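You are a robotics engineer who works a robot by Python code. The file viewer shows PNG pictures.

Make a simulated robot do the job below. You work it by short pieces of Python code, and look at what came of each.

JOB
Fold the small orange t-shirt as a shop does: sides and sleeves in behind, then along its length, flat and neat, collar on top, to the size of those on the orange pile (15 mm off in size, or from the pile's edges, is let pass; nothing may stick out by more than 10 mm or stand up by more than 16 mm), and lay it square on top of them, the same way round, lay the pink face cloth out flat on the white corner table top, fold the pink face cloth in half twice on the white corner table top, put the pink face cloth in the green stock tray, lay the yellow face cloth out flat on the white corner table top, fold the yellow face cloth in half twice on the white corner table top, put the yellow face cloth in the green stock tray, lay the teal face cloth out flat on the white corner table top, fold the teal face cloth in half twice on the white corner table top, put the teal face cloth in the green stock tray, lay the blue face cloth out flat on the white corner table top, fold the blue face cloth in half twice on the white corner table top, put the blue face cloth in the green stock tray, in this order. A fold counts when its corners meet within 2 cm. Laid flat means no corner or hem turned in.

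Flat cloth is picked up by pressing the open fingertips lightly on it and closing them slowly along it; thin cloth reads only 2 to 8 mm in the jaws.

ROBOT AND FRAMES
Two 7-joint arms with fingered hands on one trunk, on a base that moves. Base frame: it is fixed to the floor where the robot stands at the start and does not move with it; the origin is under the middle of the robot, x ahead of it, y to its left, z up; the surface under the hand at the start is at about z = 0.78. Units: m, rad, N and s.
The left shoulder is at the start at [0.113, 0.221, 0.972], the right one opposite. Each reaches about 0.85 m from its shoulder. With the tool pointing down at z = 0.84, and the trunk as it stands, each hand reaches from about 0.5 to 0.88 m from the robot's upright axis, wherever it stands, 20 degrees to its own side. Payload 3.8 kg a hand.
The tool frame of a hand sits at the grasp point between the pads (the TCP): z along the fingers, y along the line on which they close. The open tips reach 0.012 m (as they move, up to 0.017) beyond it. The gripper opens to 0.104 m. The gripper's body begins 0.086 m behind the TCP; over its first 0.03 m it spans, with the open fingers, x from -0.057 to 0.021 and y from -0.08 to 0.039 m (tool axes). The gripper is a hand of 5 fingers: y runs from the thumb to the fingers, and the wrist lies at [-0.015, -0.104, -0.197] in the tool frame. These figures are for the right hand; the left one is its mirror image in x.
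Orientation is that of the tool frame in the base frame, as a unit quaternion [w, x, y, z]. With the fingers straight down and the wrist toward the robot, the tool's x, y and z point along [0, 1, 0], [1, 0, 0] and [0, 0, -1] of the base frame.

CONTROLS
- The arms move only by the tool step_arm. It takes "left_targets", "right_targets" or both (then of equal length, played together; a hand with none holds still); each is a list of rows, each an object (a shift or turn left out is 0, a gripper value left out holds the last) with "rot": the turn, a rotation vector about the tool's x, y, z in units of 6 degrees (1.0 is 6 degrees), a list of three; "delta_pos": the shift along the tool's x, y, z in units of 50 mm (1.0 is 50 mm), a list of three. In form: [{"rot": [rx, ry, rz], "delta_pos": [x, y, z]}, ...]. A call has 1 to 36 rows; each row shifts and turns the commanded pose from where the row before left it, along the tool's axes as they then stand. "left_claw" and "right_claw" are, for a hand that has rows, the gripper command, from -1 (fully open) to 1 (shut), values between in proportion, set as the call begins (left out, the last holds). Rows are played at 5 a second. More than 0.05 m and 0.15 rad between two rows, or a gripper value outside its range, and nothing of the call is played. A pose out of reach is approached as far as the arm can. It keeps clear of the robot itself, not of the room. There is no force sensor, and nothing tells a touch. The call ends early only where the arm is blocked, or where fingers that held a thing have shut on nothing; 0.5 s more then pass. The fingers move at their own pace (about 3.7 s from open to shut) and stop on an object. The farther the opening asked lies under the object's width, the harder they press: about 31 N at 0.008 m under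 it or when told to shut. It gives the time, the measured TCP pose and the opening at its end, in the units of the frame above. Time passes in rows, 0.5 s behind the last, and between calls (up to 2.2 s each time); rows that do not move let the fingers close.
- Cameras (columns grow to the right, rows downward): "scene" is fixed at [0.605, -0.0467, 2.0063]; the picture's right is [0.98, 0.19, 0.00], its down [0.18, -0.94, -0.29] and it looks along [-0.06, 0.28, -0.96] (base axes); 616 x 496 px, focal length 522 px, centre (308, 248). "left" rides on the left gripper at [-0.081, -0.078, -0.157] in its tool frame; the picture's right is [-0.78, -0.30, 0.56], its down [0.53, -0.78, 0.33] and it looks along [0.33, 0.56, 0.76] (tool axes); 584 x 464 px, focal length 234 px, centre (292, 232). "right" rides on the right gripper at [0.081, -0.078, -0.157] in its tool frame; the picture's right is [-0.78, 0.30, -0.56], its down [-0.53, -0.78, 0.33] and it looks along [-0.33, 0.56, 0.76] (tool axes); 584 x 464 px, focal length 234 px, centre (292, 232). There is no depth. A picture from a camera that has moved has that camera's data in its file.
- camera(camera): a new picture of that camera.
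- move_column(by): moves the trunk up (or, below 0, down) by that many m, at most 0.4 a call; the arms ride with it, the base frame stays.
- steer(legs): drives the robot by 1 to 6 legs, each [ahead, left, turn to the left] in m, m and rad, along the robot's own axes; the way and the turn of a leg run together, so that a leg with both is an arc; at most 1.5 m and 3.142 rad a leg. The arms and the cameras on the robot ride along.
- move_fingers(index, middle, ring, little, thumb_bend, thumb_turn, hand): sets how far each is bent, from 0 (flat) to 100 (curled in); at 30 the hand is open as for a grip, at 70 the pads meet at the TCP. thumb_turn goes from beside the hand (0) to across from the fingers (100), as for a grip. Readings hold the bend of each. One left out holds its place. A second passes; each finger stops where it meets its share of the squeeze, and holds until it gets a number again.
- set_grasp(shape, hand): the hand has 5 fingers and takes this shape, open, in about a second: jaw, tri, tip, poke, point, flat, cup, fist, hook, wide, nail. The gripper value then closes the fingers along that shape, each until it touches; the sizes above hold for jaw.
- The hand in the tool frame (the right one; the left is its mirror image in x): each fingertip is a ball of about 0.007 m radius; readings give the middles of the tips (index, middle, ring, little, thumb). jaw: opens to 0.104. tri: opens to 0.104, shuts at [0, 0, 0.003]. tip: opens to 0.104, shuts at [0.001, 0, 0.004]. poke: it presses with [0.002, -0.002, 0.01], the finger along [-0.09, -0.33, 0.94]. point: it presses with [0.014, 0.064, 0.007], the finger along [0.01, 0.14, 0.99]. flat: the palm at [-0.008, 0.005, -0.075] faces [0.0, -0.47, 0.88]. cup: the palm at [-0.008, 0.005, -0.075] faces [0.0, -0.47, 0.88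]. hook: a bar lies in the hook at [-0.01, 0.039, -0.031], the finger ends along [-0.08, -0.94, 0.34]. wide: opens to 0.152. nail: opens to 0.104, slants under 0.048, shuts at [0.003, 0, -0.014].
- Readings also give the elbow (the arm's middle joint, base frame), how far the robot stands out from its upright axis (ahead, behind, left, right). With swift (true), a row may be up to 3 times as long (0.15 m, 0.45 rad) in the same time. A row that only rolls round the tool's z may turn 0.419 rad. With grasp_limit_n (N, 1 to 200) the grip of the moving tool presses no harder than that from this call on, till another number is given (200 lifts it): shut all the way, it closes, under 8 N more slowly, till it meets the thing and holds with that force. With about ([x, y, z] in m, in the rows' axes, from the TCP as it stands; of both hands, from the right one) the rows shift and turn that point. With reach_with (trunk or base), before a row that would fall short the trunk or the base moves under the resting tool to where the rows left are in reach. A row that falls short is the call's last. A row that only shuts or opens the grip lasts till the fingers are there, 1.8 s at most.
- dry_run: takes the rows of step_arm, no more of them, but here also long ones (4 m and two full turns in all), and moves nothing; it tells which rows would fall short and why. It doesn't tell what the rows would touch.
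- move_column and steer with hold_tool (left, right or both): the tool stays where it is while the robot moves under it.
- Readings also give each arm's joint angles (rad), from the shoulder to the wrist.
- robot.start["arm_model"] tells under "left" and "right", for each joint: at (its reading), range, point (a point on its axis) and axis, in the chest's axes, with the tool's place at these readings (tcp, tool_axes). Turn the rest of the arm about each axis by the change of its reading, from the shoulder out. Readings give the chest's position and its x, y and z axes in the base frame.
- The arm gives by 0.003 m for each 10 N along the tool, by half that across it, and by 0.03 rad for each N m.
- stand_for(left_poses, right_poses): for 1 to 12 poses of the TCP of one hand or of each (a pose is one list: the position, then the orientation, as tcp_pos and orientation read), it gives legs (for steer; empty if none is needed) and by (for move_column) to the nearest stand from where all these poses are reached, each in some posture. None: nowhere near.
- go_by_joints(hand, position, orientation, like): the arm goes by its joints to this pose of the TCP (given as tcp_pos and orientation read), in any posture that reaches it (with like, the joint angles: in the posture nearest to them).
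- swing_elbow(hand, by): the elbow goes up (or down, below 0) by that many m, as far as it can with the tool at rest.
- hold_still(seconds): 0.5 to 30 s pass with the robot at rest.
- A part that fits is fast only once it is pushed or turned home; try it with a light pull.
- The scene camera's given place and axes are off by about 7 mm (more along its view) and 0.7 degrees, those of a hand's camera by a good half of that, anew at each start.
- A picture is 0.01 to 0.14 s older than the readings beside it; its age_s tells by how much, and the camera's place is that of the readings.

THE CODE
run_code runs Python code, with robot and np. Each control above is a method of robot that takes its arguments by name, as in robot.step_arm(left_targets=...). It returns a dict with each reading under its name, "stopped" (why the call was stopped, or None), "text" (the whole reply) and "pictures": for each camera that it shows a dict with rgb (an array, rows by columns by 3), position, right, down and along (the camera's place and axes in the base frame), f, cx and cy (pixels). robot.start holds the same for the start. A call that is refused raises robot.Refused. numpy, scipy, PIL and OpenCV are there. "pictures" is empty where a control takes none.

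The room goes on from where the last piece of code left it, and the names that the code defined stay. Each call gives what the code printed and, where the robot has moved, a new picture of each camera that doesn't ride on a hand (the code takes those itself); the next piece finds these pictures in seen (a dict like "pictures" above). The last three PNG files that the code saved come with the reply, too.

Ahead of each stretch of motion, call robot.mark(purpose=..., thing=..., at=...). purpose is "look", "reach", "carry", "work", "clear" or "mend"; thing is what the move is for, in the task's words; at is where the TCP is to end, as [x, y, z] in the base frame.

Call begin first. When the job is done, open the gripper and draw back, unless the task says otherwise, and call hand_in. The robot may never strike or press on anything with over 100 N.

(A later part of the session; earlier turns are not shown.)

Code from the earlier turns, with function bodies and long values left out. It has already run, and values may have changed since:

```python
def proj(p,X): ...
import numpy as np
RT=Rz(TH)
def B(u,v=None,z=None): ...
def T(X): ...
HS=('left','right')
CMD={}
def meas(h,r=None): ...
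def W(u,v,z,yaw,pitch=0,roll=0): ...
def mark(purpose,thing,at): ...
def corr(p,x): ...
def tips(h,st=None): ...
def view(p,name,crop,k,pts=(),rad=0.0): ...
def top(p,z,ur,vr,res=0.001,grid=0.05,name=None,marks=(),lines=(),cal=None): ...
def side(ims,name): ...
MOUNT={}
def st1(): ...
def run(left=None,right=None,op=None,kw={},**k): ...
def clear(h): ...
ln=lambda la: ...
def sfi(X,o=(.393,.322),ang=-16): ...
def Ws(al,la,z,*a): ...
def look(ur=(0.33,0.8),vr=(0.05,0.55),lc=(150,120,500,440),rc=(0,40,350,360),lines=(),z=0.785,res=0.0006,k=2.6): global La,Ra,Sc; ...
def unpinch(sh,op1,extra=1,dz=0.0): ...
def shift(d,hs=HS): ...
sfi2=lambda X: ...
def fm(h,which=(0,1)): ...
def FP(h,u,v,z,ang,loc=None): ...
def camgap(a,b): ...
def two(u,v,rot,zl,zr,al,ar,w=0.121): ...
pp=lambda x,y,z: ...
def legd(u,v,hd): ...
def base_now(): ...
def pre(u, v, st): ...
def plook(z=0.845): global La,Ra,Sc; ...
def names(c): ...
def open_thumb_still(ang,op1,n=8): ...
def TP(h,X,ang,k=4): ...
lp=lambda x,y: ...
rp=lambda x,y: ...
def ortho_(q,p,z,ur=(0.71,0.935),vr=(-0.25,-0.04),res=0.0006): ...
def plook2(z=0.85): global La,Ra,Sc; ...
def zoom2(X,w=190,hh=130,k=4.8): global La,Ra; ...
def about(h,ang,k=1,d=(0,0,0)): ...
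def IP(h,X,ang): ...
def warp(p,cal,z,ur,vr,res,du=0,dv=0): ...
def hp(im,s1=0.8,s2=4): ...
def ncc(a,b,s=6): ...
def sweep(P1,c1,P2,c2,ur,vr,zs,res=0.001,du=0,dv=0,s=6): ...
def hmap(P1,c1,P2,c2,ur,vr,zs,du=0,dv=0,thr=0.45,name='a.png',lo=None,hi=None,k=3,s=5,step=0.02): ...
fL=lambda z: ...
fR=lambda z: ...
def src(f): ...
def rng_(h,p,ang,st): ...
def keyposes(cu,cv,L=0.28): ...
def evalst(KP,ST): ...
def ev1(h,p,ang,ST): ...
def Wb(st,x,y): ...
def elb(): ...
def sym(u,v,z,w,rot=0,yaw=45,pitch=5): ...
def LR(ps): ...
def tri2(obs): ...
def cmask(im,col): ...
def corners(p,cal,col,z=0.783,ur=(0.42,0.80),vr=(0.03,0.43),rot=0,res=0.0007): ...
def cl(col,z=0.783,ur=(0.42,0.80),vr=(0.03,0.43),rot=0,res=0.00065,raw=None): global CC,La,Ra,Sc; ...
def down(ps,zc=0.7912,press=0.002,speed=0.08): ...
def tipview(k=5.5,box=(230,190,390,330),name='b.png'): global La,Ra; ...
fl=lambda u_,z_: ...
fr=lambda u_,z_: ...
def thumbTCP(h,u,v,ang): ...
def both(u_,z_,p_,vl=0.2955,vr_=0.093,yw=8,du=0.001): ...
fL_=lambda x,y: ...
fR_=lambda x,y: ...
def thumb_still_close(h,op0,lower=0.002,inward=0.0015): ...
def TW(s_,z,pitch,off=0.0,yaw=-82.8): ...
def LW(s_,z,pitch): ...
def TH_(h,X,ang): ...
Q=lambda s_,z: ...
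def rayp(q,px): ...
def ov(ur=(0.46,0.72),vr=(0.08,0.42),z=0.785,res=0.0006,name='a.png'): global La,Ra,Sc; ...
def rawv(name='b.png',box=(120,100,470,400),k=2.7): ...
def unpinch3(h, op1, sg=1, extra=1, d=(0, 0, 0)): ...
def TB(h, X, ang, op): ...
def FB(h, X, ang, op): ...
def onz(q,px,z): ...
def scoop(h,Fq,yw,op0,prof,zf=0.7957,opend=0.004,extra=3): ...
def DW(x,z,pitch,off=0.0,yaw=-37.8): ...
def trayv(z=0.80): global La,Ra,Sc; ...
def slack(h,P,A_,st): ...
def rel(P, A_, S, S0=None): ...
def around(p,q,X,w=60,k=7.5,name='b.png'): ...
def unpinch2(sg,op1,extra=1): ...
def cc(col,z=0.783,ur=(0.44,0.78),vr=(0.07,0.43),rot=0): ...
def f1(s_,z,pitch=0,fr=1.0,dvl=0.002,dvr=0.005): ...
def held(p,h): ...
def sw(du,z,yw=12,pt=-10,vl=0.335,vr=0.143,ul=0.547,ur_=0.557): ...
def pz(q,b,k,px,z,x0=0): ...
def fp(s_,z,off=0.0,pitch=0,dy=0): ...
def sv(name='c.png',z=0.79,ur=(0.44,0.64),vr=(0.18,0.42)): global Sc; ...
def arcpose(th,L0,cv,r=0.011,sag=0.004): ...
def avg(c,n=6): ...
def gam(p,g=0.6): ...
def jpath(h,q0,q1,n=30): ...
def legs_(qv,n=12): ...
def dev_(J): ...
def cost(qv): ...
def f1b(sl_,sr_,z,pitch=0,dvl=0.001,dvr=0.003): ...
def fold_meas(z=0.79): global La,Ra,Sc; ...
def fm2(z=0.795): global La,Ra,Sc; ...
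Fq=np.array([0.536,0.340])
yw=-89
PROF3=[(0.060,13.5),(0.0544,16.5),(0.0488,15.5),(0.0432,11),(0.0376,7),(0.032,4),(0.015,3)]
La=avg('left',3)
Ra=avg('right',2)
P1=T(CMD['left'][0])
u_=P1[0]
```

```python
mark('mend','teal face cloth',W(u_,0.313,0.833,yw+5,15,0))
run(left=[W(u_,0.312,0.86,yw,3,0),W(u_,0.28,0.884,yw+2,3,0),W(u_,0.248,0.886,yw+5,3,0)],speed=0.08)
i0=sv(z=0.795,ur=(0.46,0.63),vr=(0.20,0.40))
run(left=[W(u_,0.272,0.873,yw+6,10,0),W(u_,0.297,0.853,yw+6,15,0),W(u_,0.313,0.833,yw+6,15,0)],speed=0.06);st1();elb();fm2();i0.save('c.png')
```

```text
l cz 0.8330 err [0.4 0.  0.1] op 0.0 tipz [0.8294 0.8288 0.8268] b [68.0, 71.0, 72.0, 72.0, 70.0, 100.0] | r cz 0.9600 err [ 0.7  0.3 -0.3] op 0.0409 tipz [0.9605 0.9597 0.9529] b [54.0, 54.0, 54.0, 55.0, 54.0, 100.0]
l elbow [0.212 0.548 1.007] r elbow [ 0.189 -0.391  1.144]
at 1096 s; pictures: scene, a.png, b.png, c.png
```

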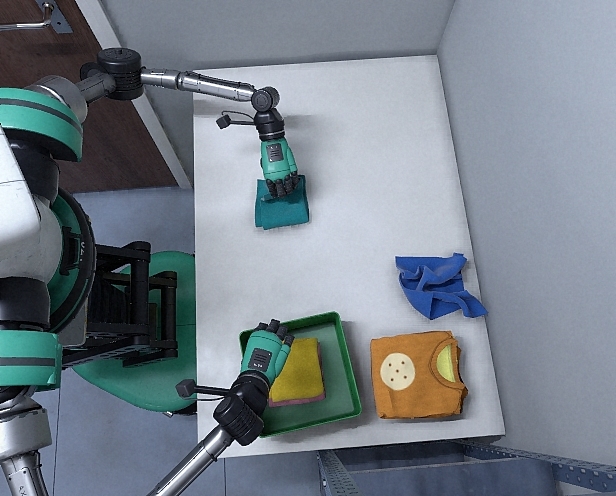

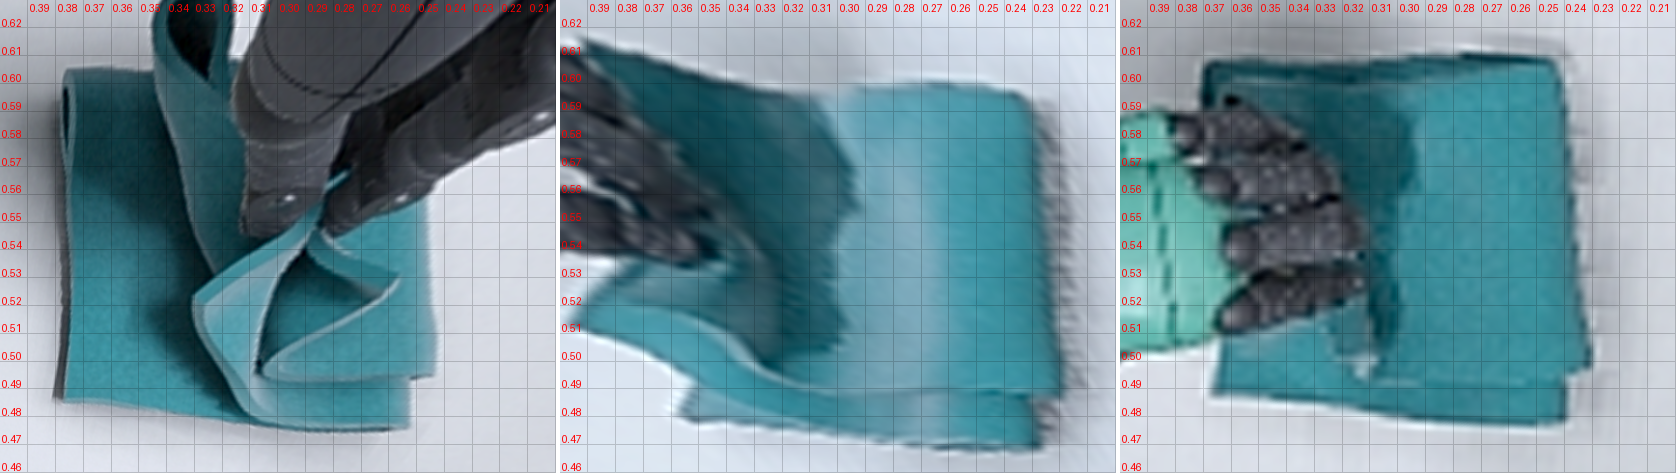

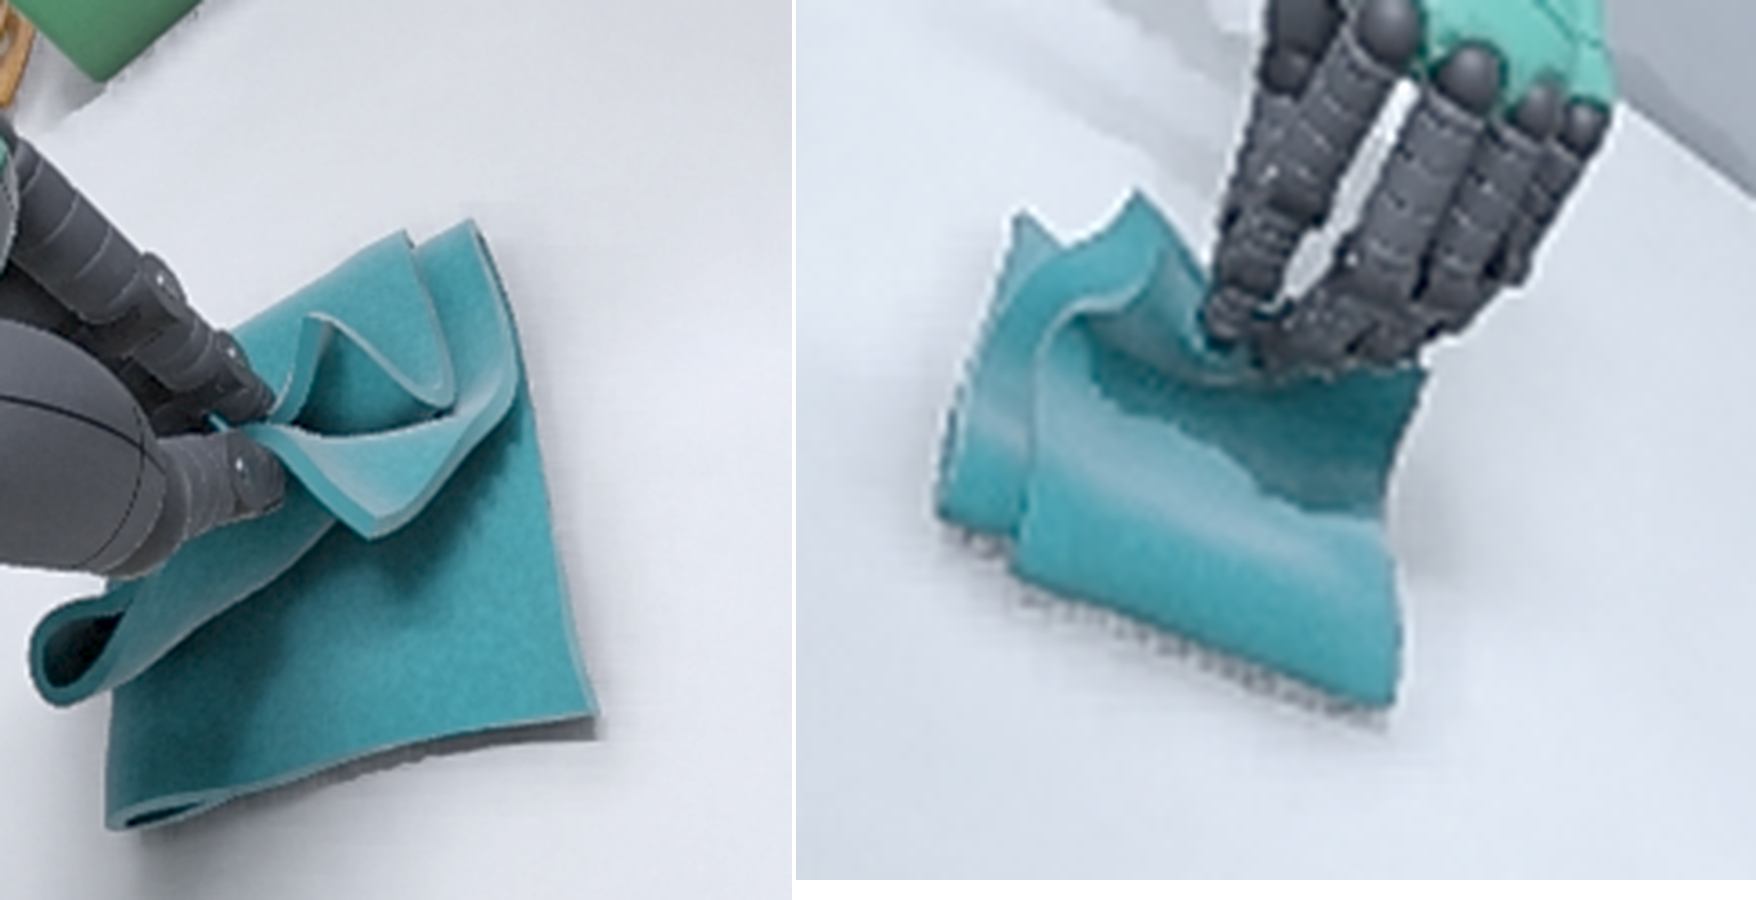

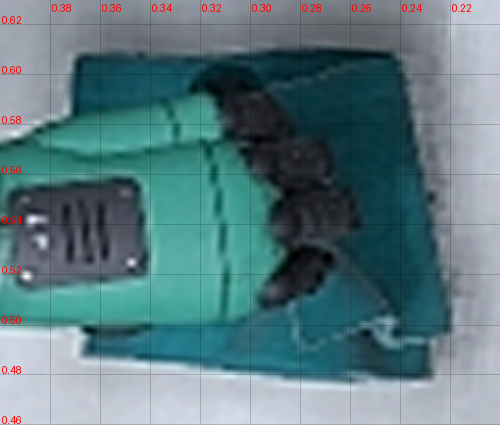

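```python
mark('work','teal face cloth',W(u_,0.336,0.81,yw,3,0))
run(left=[W(u_+0.001,0.3235,0.829,yw+3,8,0)],speed=0.03);st1();fm2()
```

```text
l cz 0.8290 err [-0.3 -0.3  0.3] op 0.0 tipz [0.825  0.8247 0.8241] b [68.0, 71.0, 72.0, 72.0, 70.0, 100.0] | r cz 0.9600 err [ 0.7  0.1 -0.3] op 0.0409 tipz [0.9605 0.9597 0.9529] b [54.0, 54.0, 54.0, 55.0, 54.0, 100.0]
at 1097 s; pictures: scene, a.png, b.png
```

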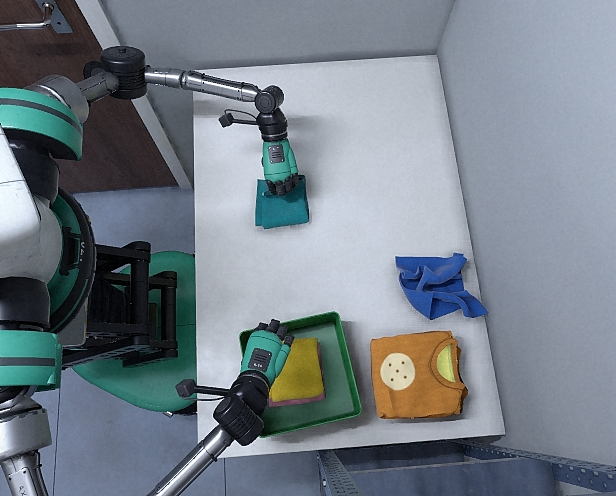

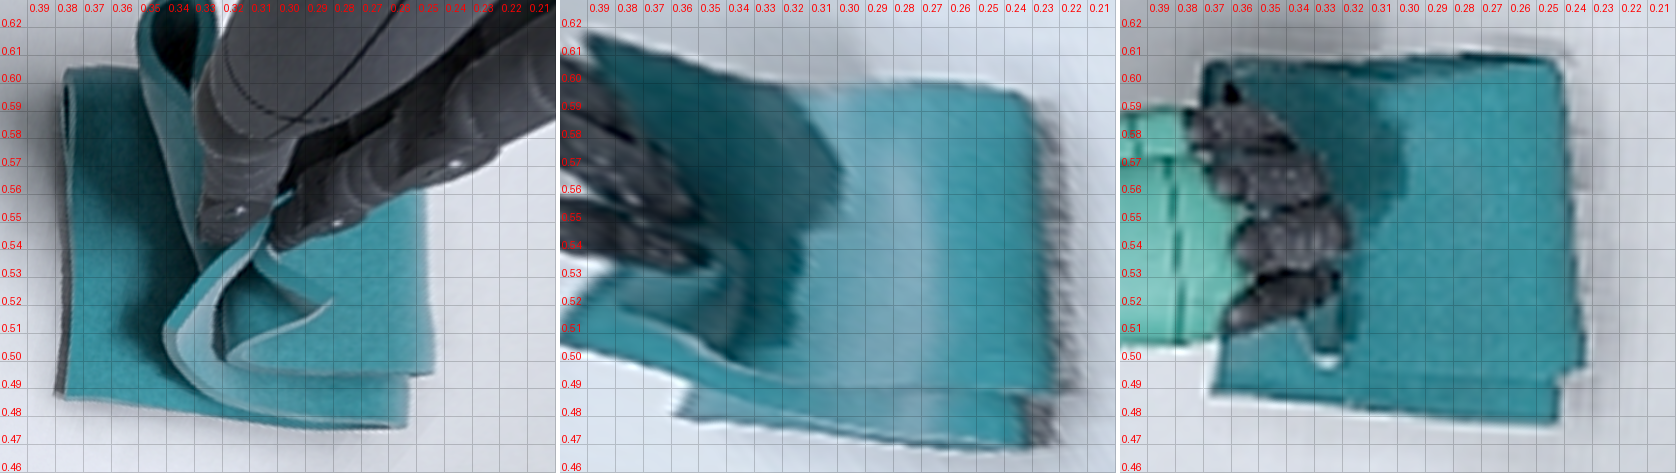

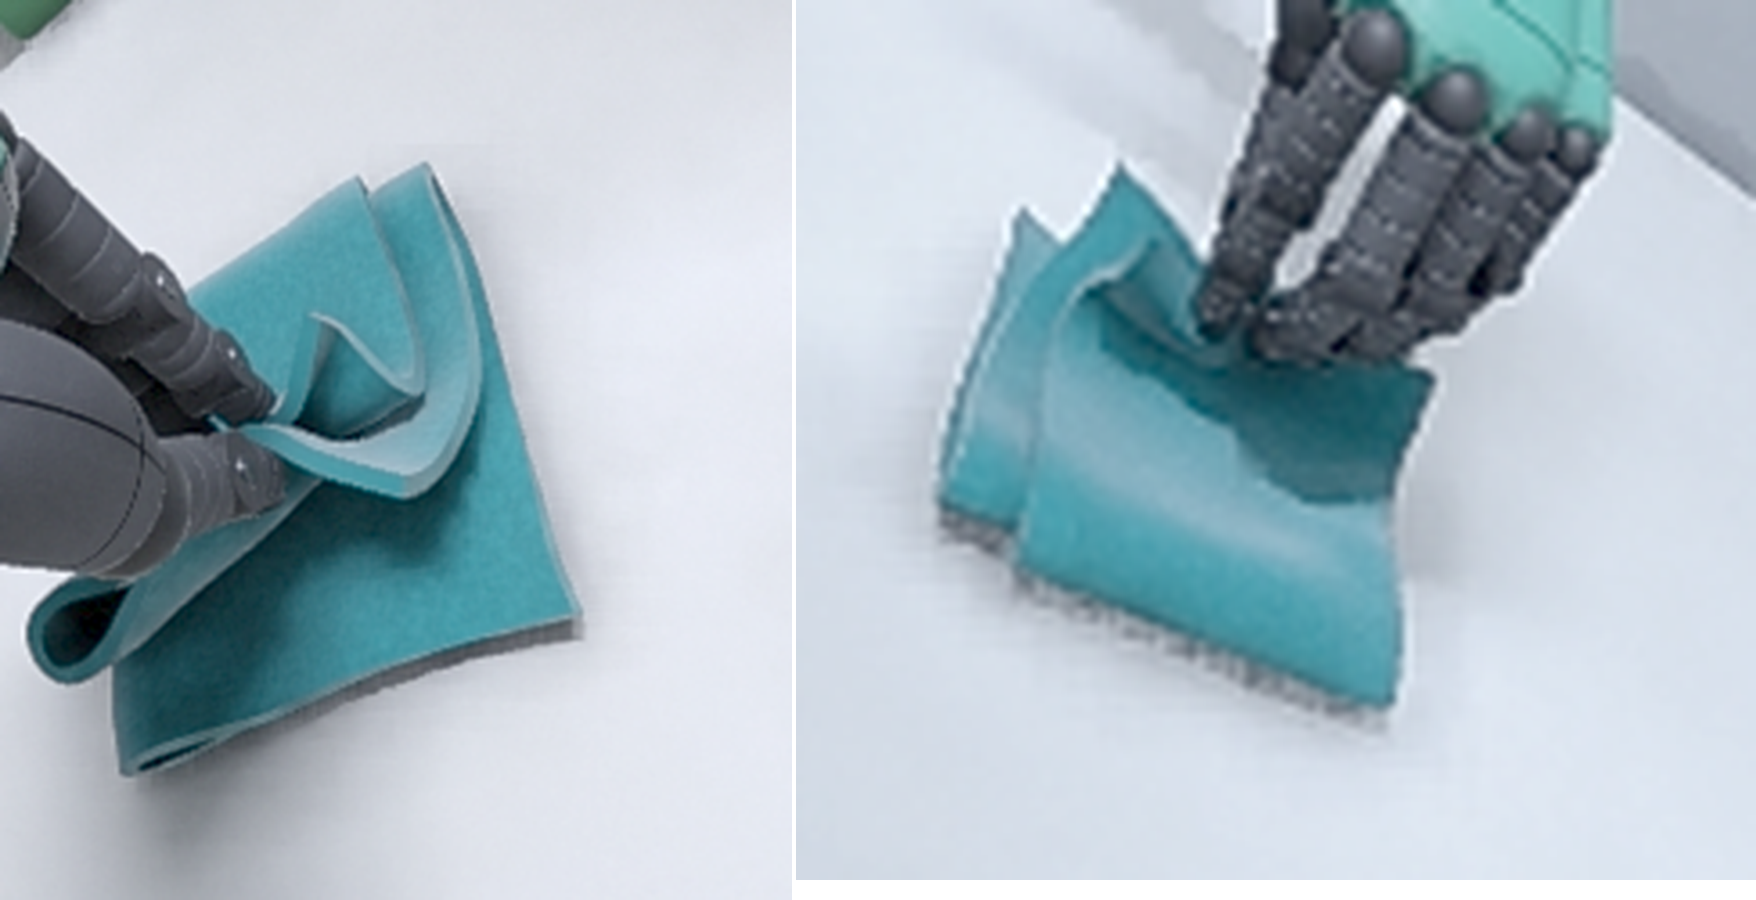

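```python
run(left=[W(u_+0.001,0.3245,0.839,yw-1,20,0)],speed=0.03);st1();elb();fm2()
```

```text
l cz 0.8390 err [ 0.  -0.4 -0.4] op 0.0 tipz [0.8359 0.8346 0.8315] b [67.0, 71.0, 72.0, 72.0, 70.0, 100.0] | r cz 0.9600 err [ 0.6  0.3 -0.5] op 0.0409 tipz [0.9603 0.9595 0.9527] b [54.0, 54.0, 54.0, 55.0, 54.0, 100.0]
l elbow [0.225 0.541 1.006] r elbow [ 0.189 -0.392  1.143]
at 1098 s; pictures: scene, a.png, b.png
```

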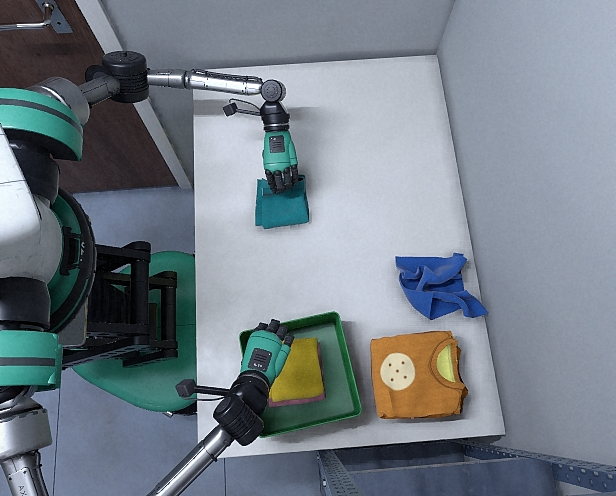

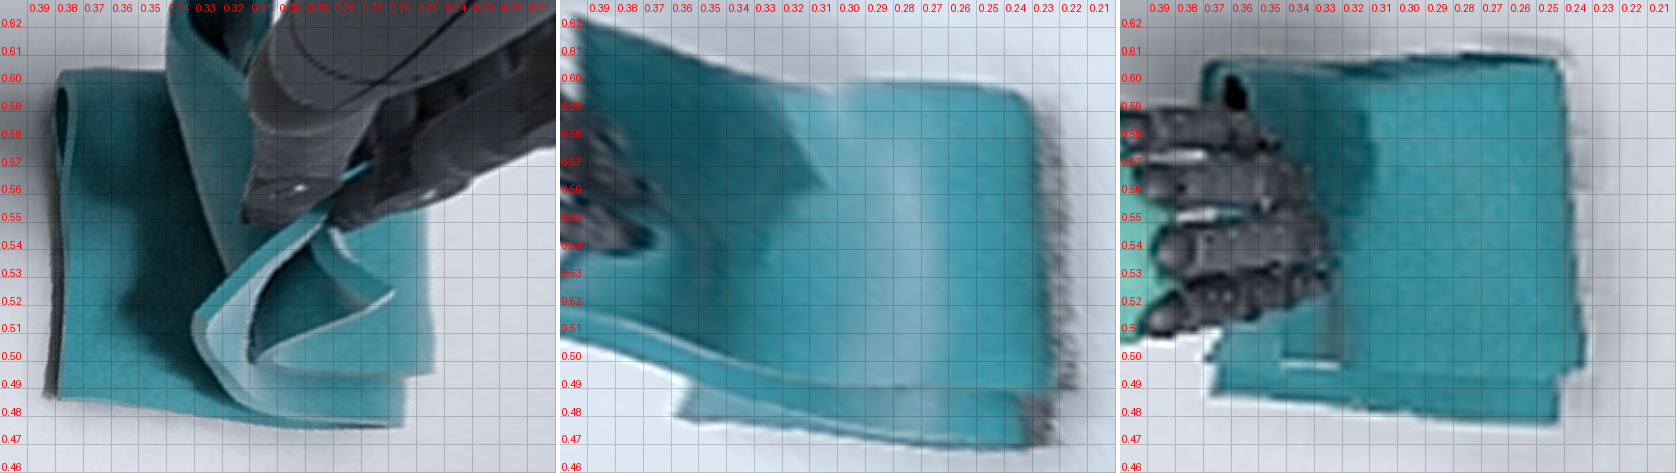

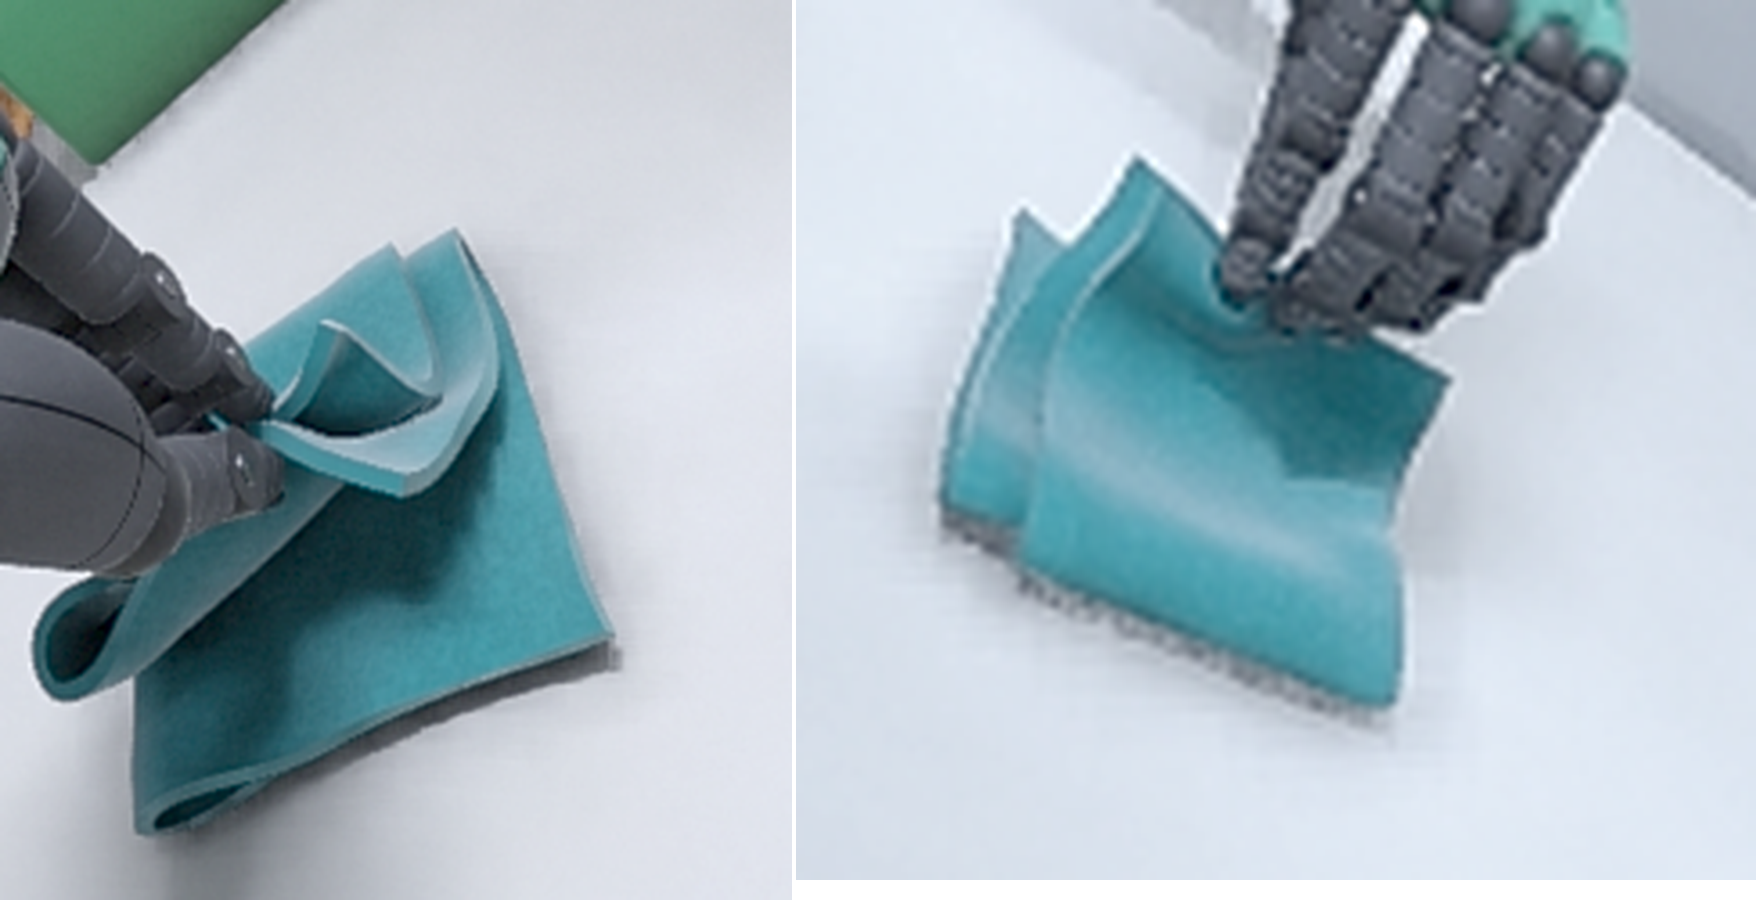

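```python
run(left=[W(u_+0.001,0.329,0.846,yw-3,18,0)],speed=0.03);st1();fm2()
```

```text
l cz 0.8460 err [-0.2 -0.7  0.4] op 0.0 tipz [0.8435 0.8423 0.8396] b [67.0, 71.0, 72.0, 72.0, 70.0, 100.0] | r cz 0.9600 err [ 0.7  0.1 -0.3] op 0.0409 tipz [0.9605 0.9597 0.9529] b [54.0, 54.0, 54.0, 55.0, 54.0, 100.0]
at 1098 s; pictures: scene, a.png, b.png
```

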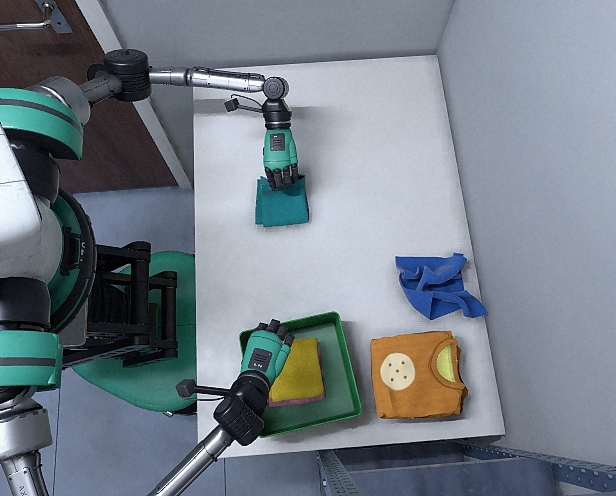

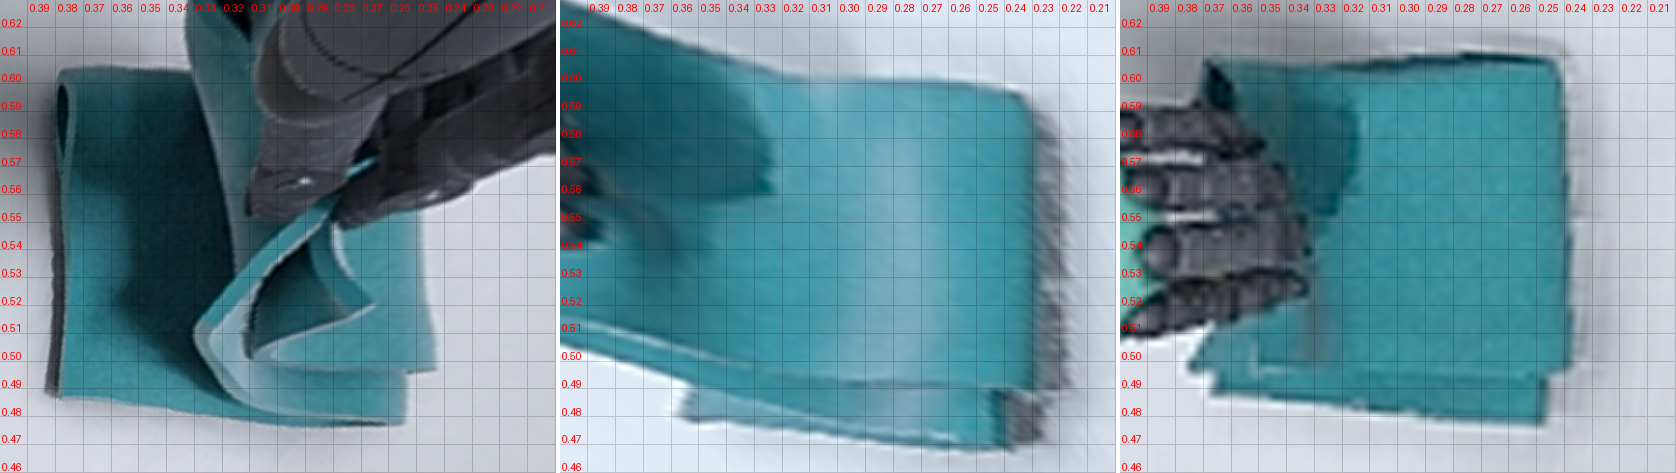

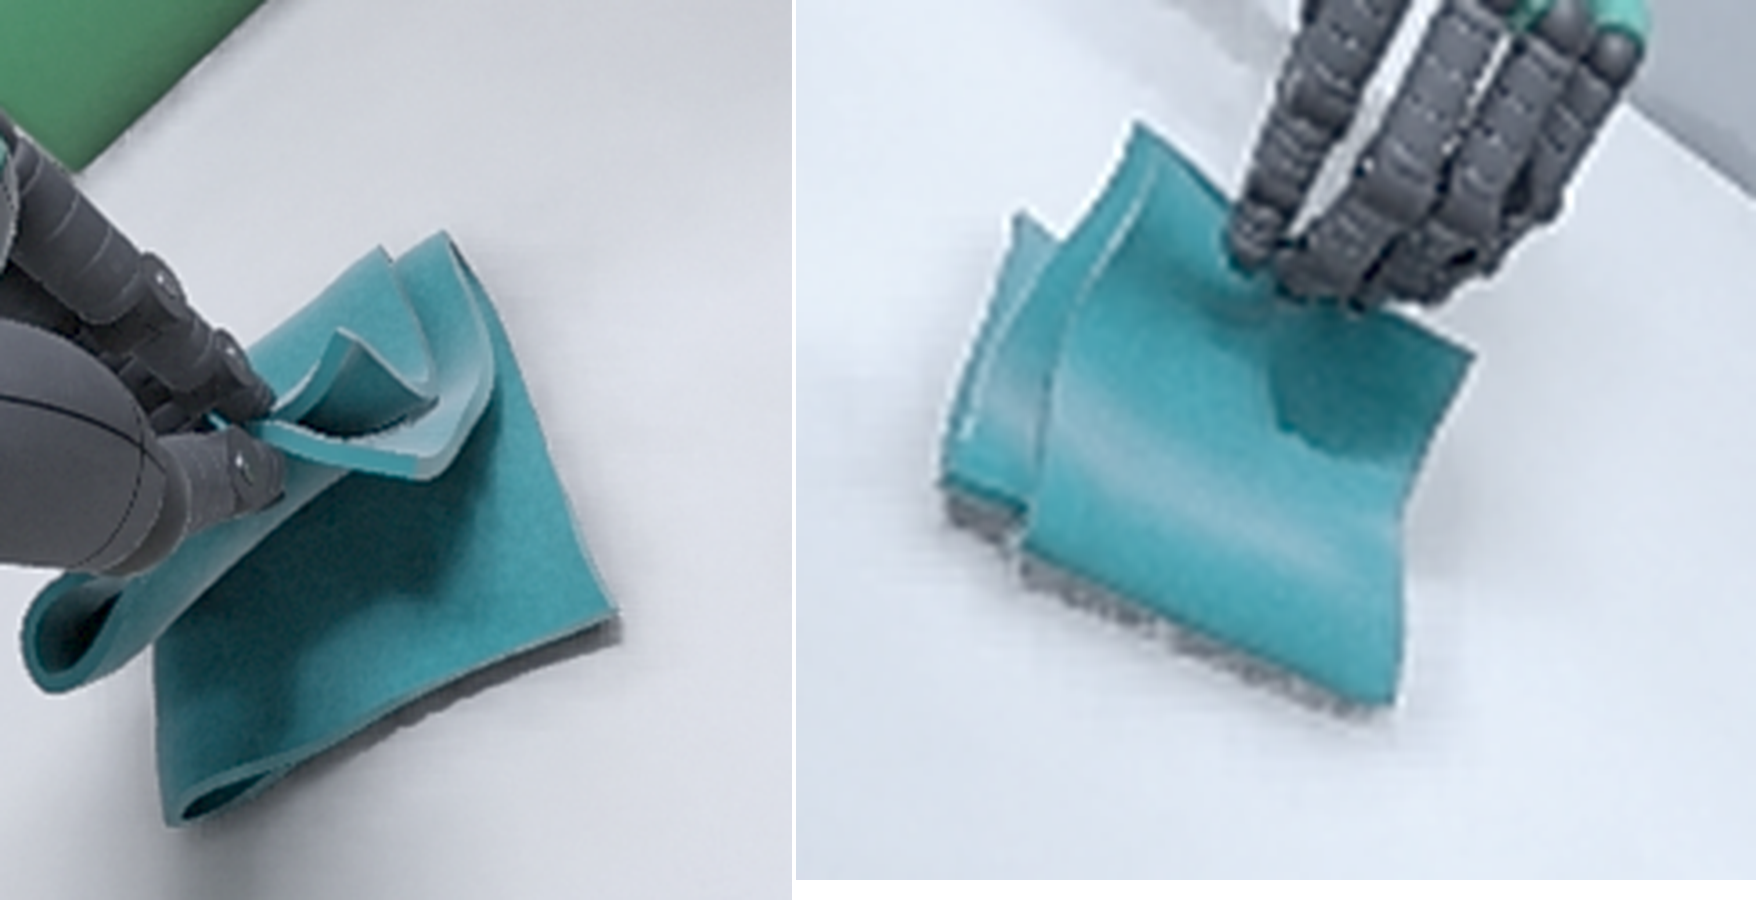

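```python
run(left=[W(u_+0.001,0.331,0.829,yw-2,10,0),W(u_+0.001,0.335,0.812,yw-1,4,0)],speed=0.04)
mark('clear','teal face cloth',W(0.525,0.37,0.845,-75,-1,0))
unpinch3('left',0.045)
pl=T(CMD['left'][0])
run(left=[W(pl[0],pl[1]+0.008,0.822,yw,3,0),W(pl[0]-0.008,pl[1]+0.010,0.843,-76,0,0)],speed=0.06);st1();elb()
fm2(0.795)
qL=corr(La,MOUNT['left']);X=B(np.array([0.49,0.365,0.79]));a_=proj(qL,X);bL=(int(a_[0])-35,int(a_[1])-35,int(a_[0])+35,int(a_[1])+35);print(bL)
La=avg('left',6);view(gam(La,0.55),'c.png',bL,12)
```

```text
l cz 0.8430 err [-0.4 -0.9  0.2] op 0.0454 tipz [0.8394 0.8396 0.8408] b [53.0, 53.0, 53.0, 53.0, 52.0, 100.0] | r cz 0.9600 err [ 0.9  0.2 -0.5] op 0.0409 tipz [0.9603 0.9595 0.9527] b [54.0, 54.0, 54.0, 55.0, 54.0, 100.0]
l elbow [0.203 0.574 1.04 ] r elbow [ 0.189 -0.392  1.143]
(323, 235, 393, 305)
at 1103 s; pictures: scene, a.png, b.png, c.png
```

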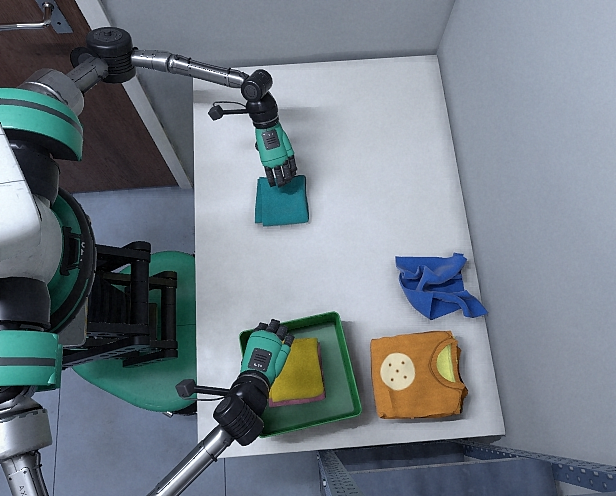

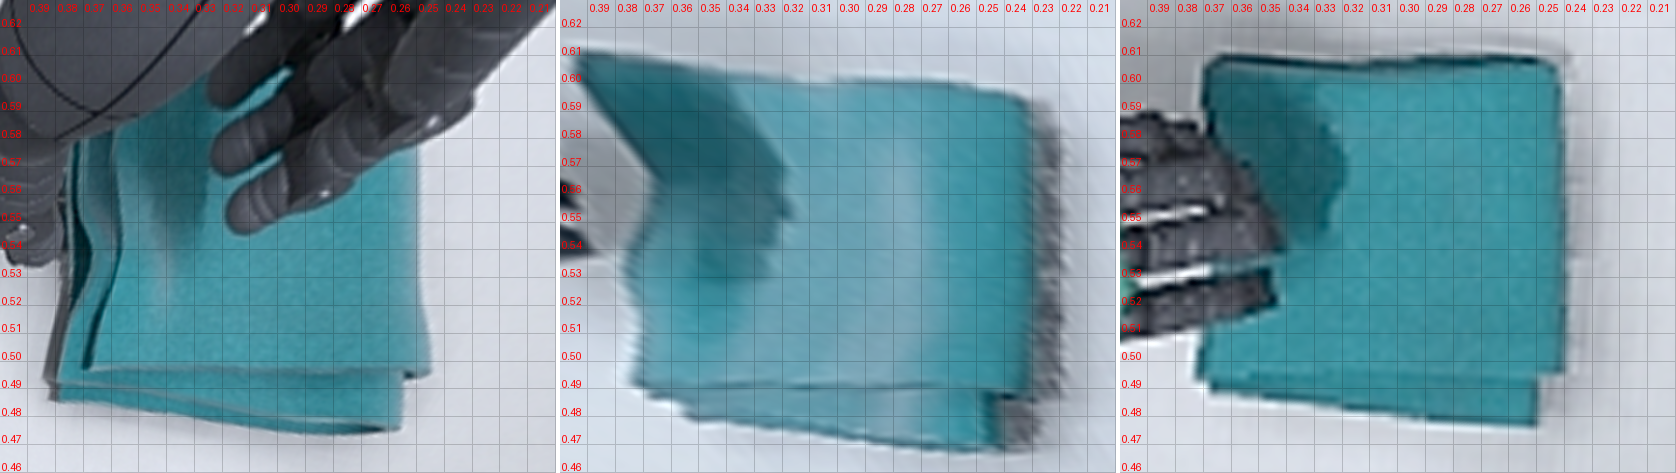

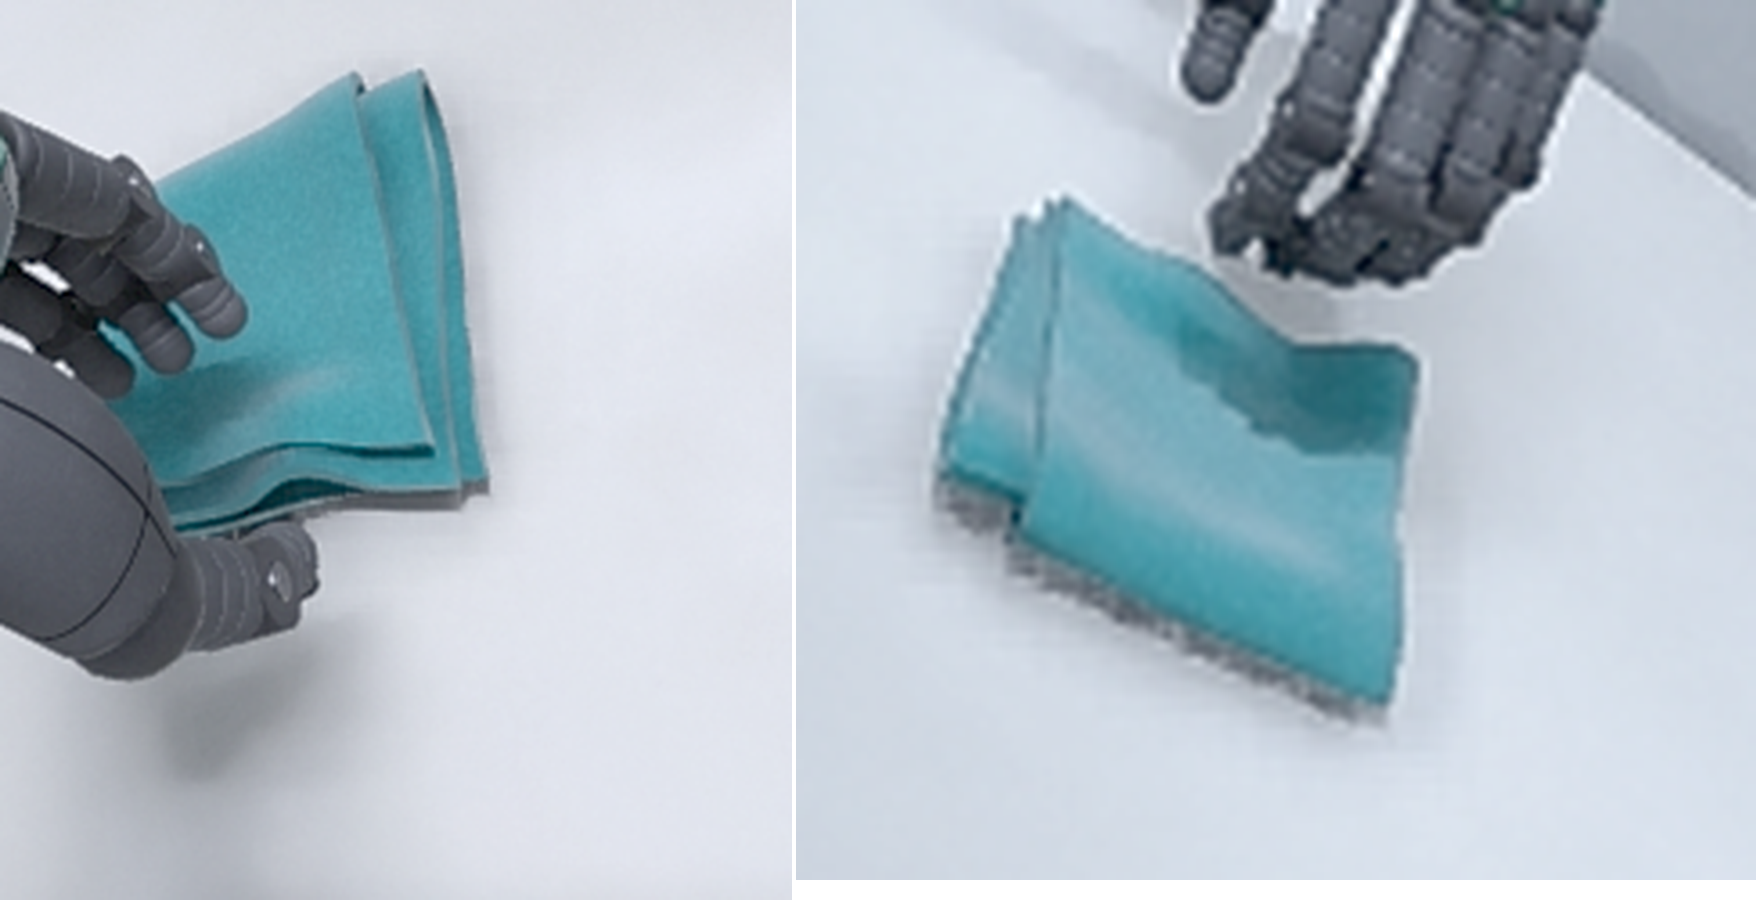

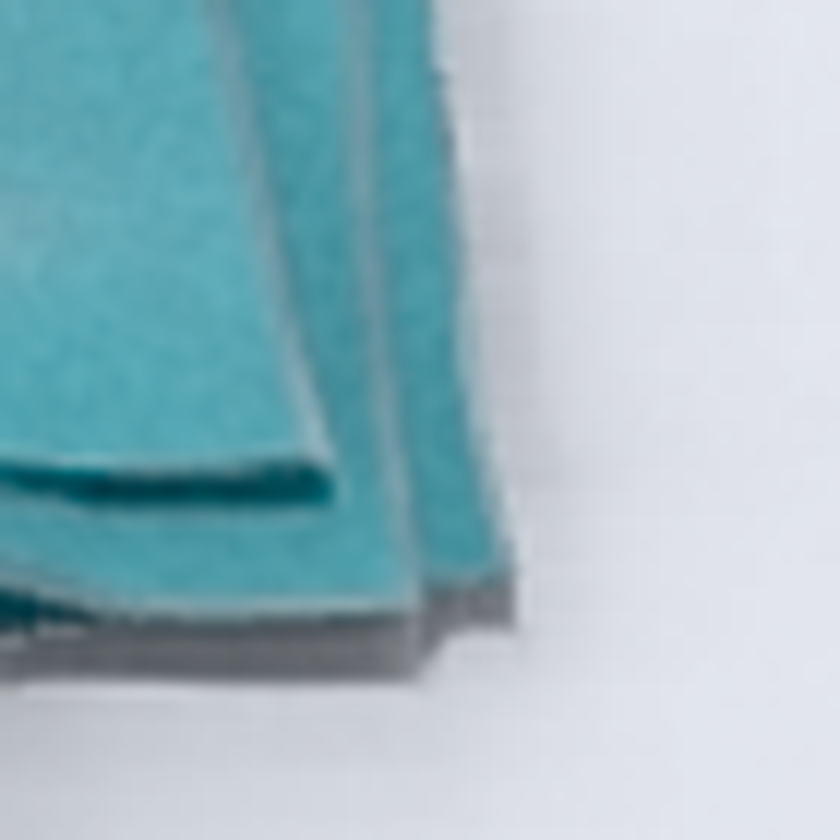

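```python
ERR={h:meas(h)[0]-CMD[h][0] for h in HS}
mark('reach','teal face cloth',FB('left',(0.518,0.333,0.795),(-45,-1,0),0.05))
run(left=[FB('left',(0.524,0.335,0.84),(-58,10,0),0.05),FB('left',(0.522,0.335,0.836),(-42,20,0),0.05)],speed=0.08,op={'left':0.05});st1();elb()
La=avg('left',8);qL=corr(La,MOUNT['left']);print(T(qL['position']))
X=B(np.array([0.49,0.365,0.787]));a_=proj(qL,X);bL=(int(a_[0])-35,int(a_[1])-35,int(a_[0])+35,int(a_[1])+35);print(bL)
side([view(gam(La,0.55),'c.png',bL,12),view(gam(La,0.6),'c.png',(220,160,460,380),3.8)],'c.png')
```

```text
l cz 0.8289 err [-0.1 -0.6 -0.5] op 0.049 tipz [0.8354 0.8358 0.8149] b [51.0, 51.0, 51.0, 51.0, 50.0, 100.0] | r cz 0.9600 err [ 0.7  0.3 -0.3] op 0.0409 tipz [0.9605 0.9597 0.9529] b [54.0, 54.0, 54.0, 55.0, 54.0, 100.0]
l elbow [0.123 0.619 1.12 ] r elbow [ 0.189 -0.391  1.144]
[0.34813016 0.38358217 0.94735483]
(286, 267, 356, 337)
at 1105 s; pictures: scene, c.png
```

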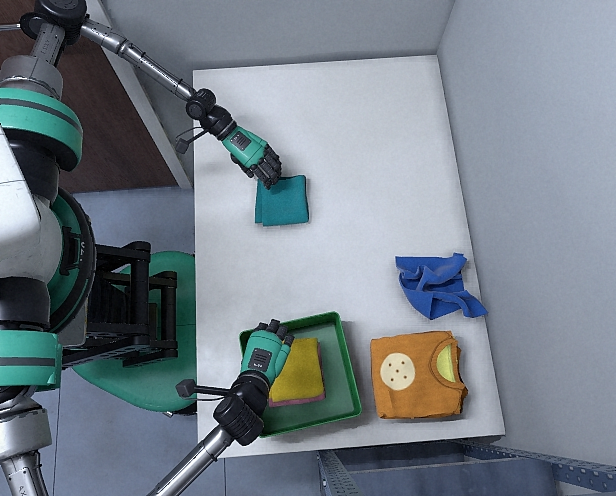

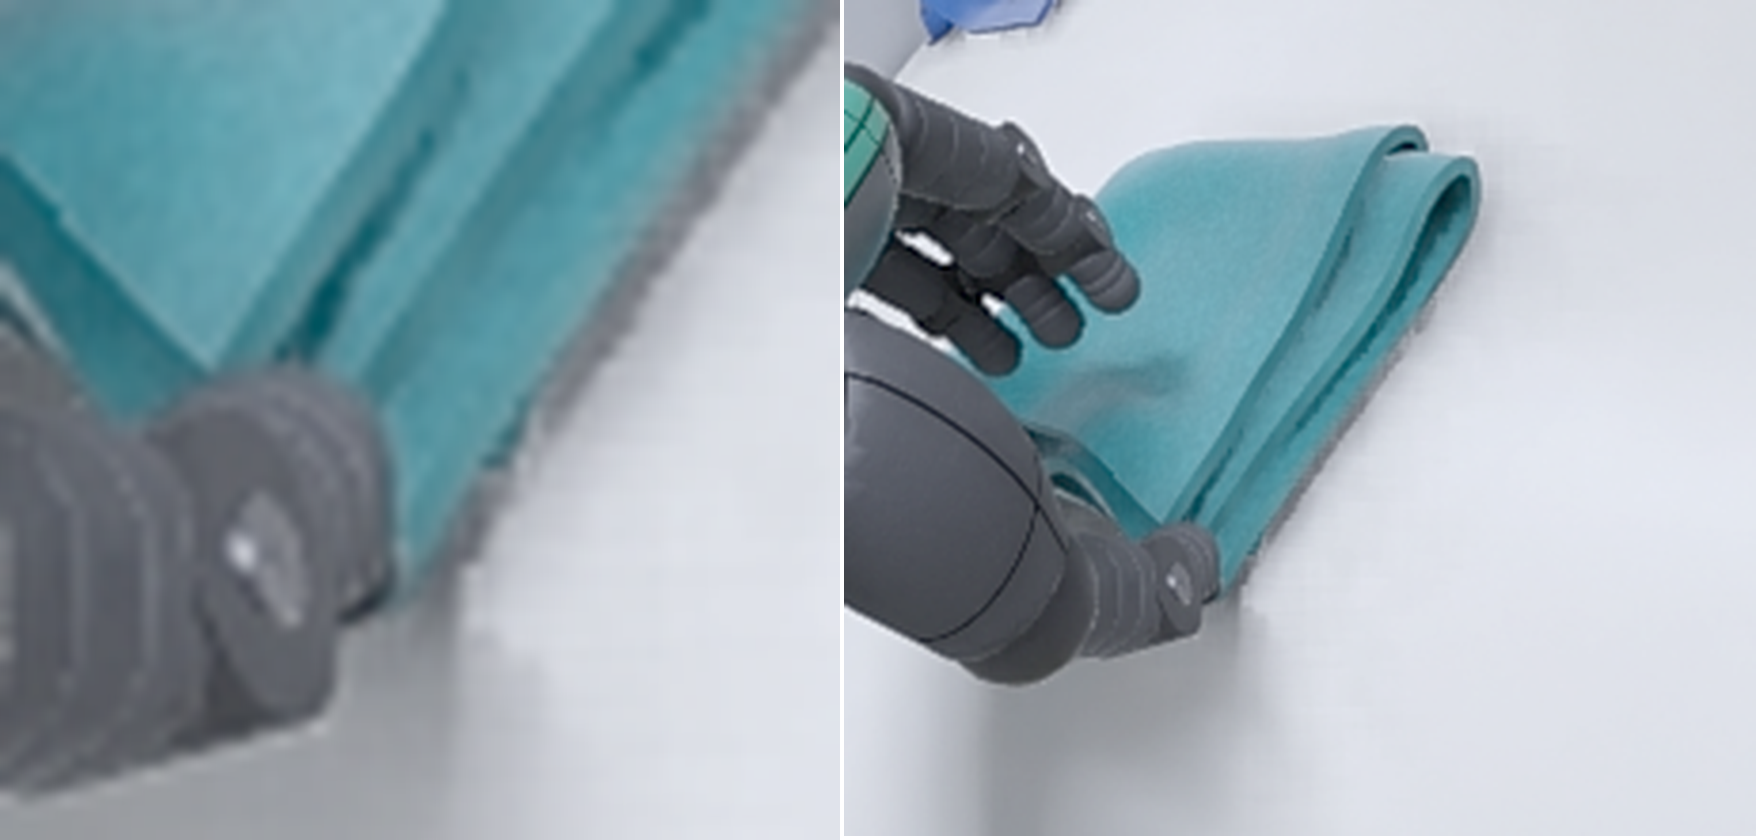

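```python
for nm,px,z in (('1',(497,468),0.779),('2',(400,607),0.7835),('2',(400,607),0.785),('4',(212,372),0.797),('4',(212,372),0.80)): print(nm,z,pz(qL,bL,12,px,z))
top(gam(La,0.6),0.781,(0.47,0.52),(0.33,0.39),res=0.00007,grid=0.005,cal=MOUNT['left'],name='a.png')
Sc=avg('scene',10);top(gam(Sc,0.7),0.79,(0.47,0.53),(0.33,0.39),res=0.00008,grid=0.005,name='b.png')
```

```text
1 0.779 [0.4897 0.3642 0.779 ]
2 0.7835 [0.4879 0.3766 0.7835]
2 0.785 [0.4866 0.3766 0.785 ]
4 0.797 [0.5022 0.3694 0.797 ]
4 0.8 [0.4991 0.3697 0.8   ]
at 1105 s; pictures: a.png, b.png
```

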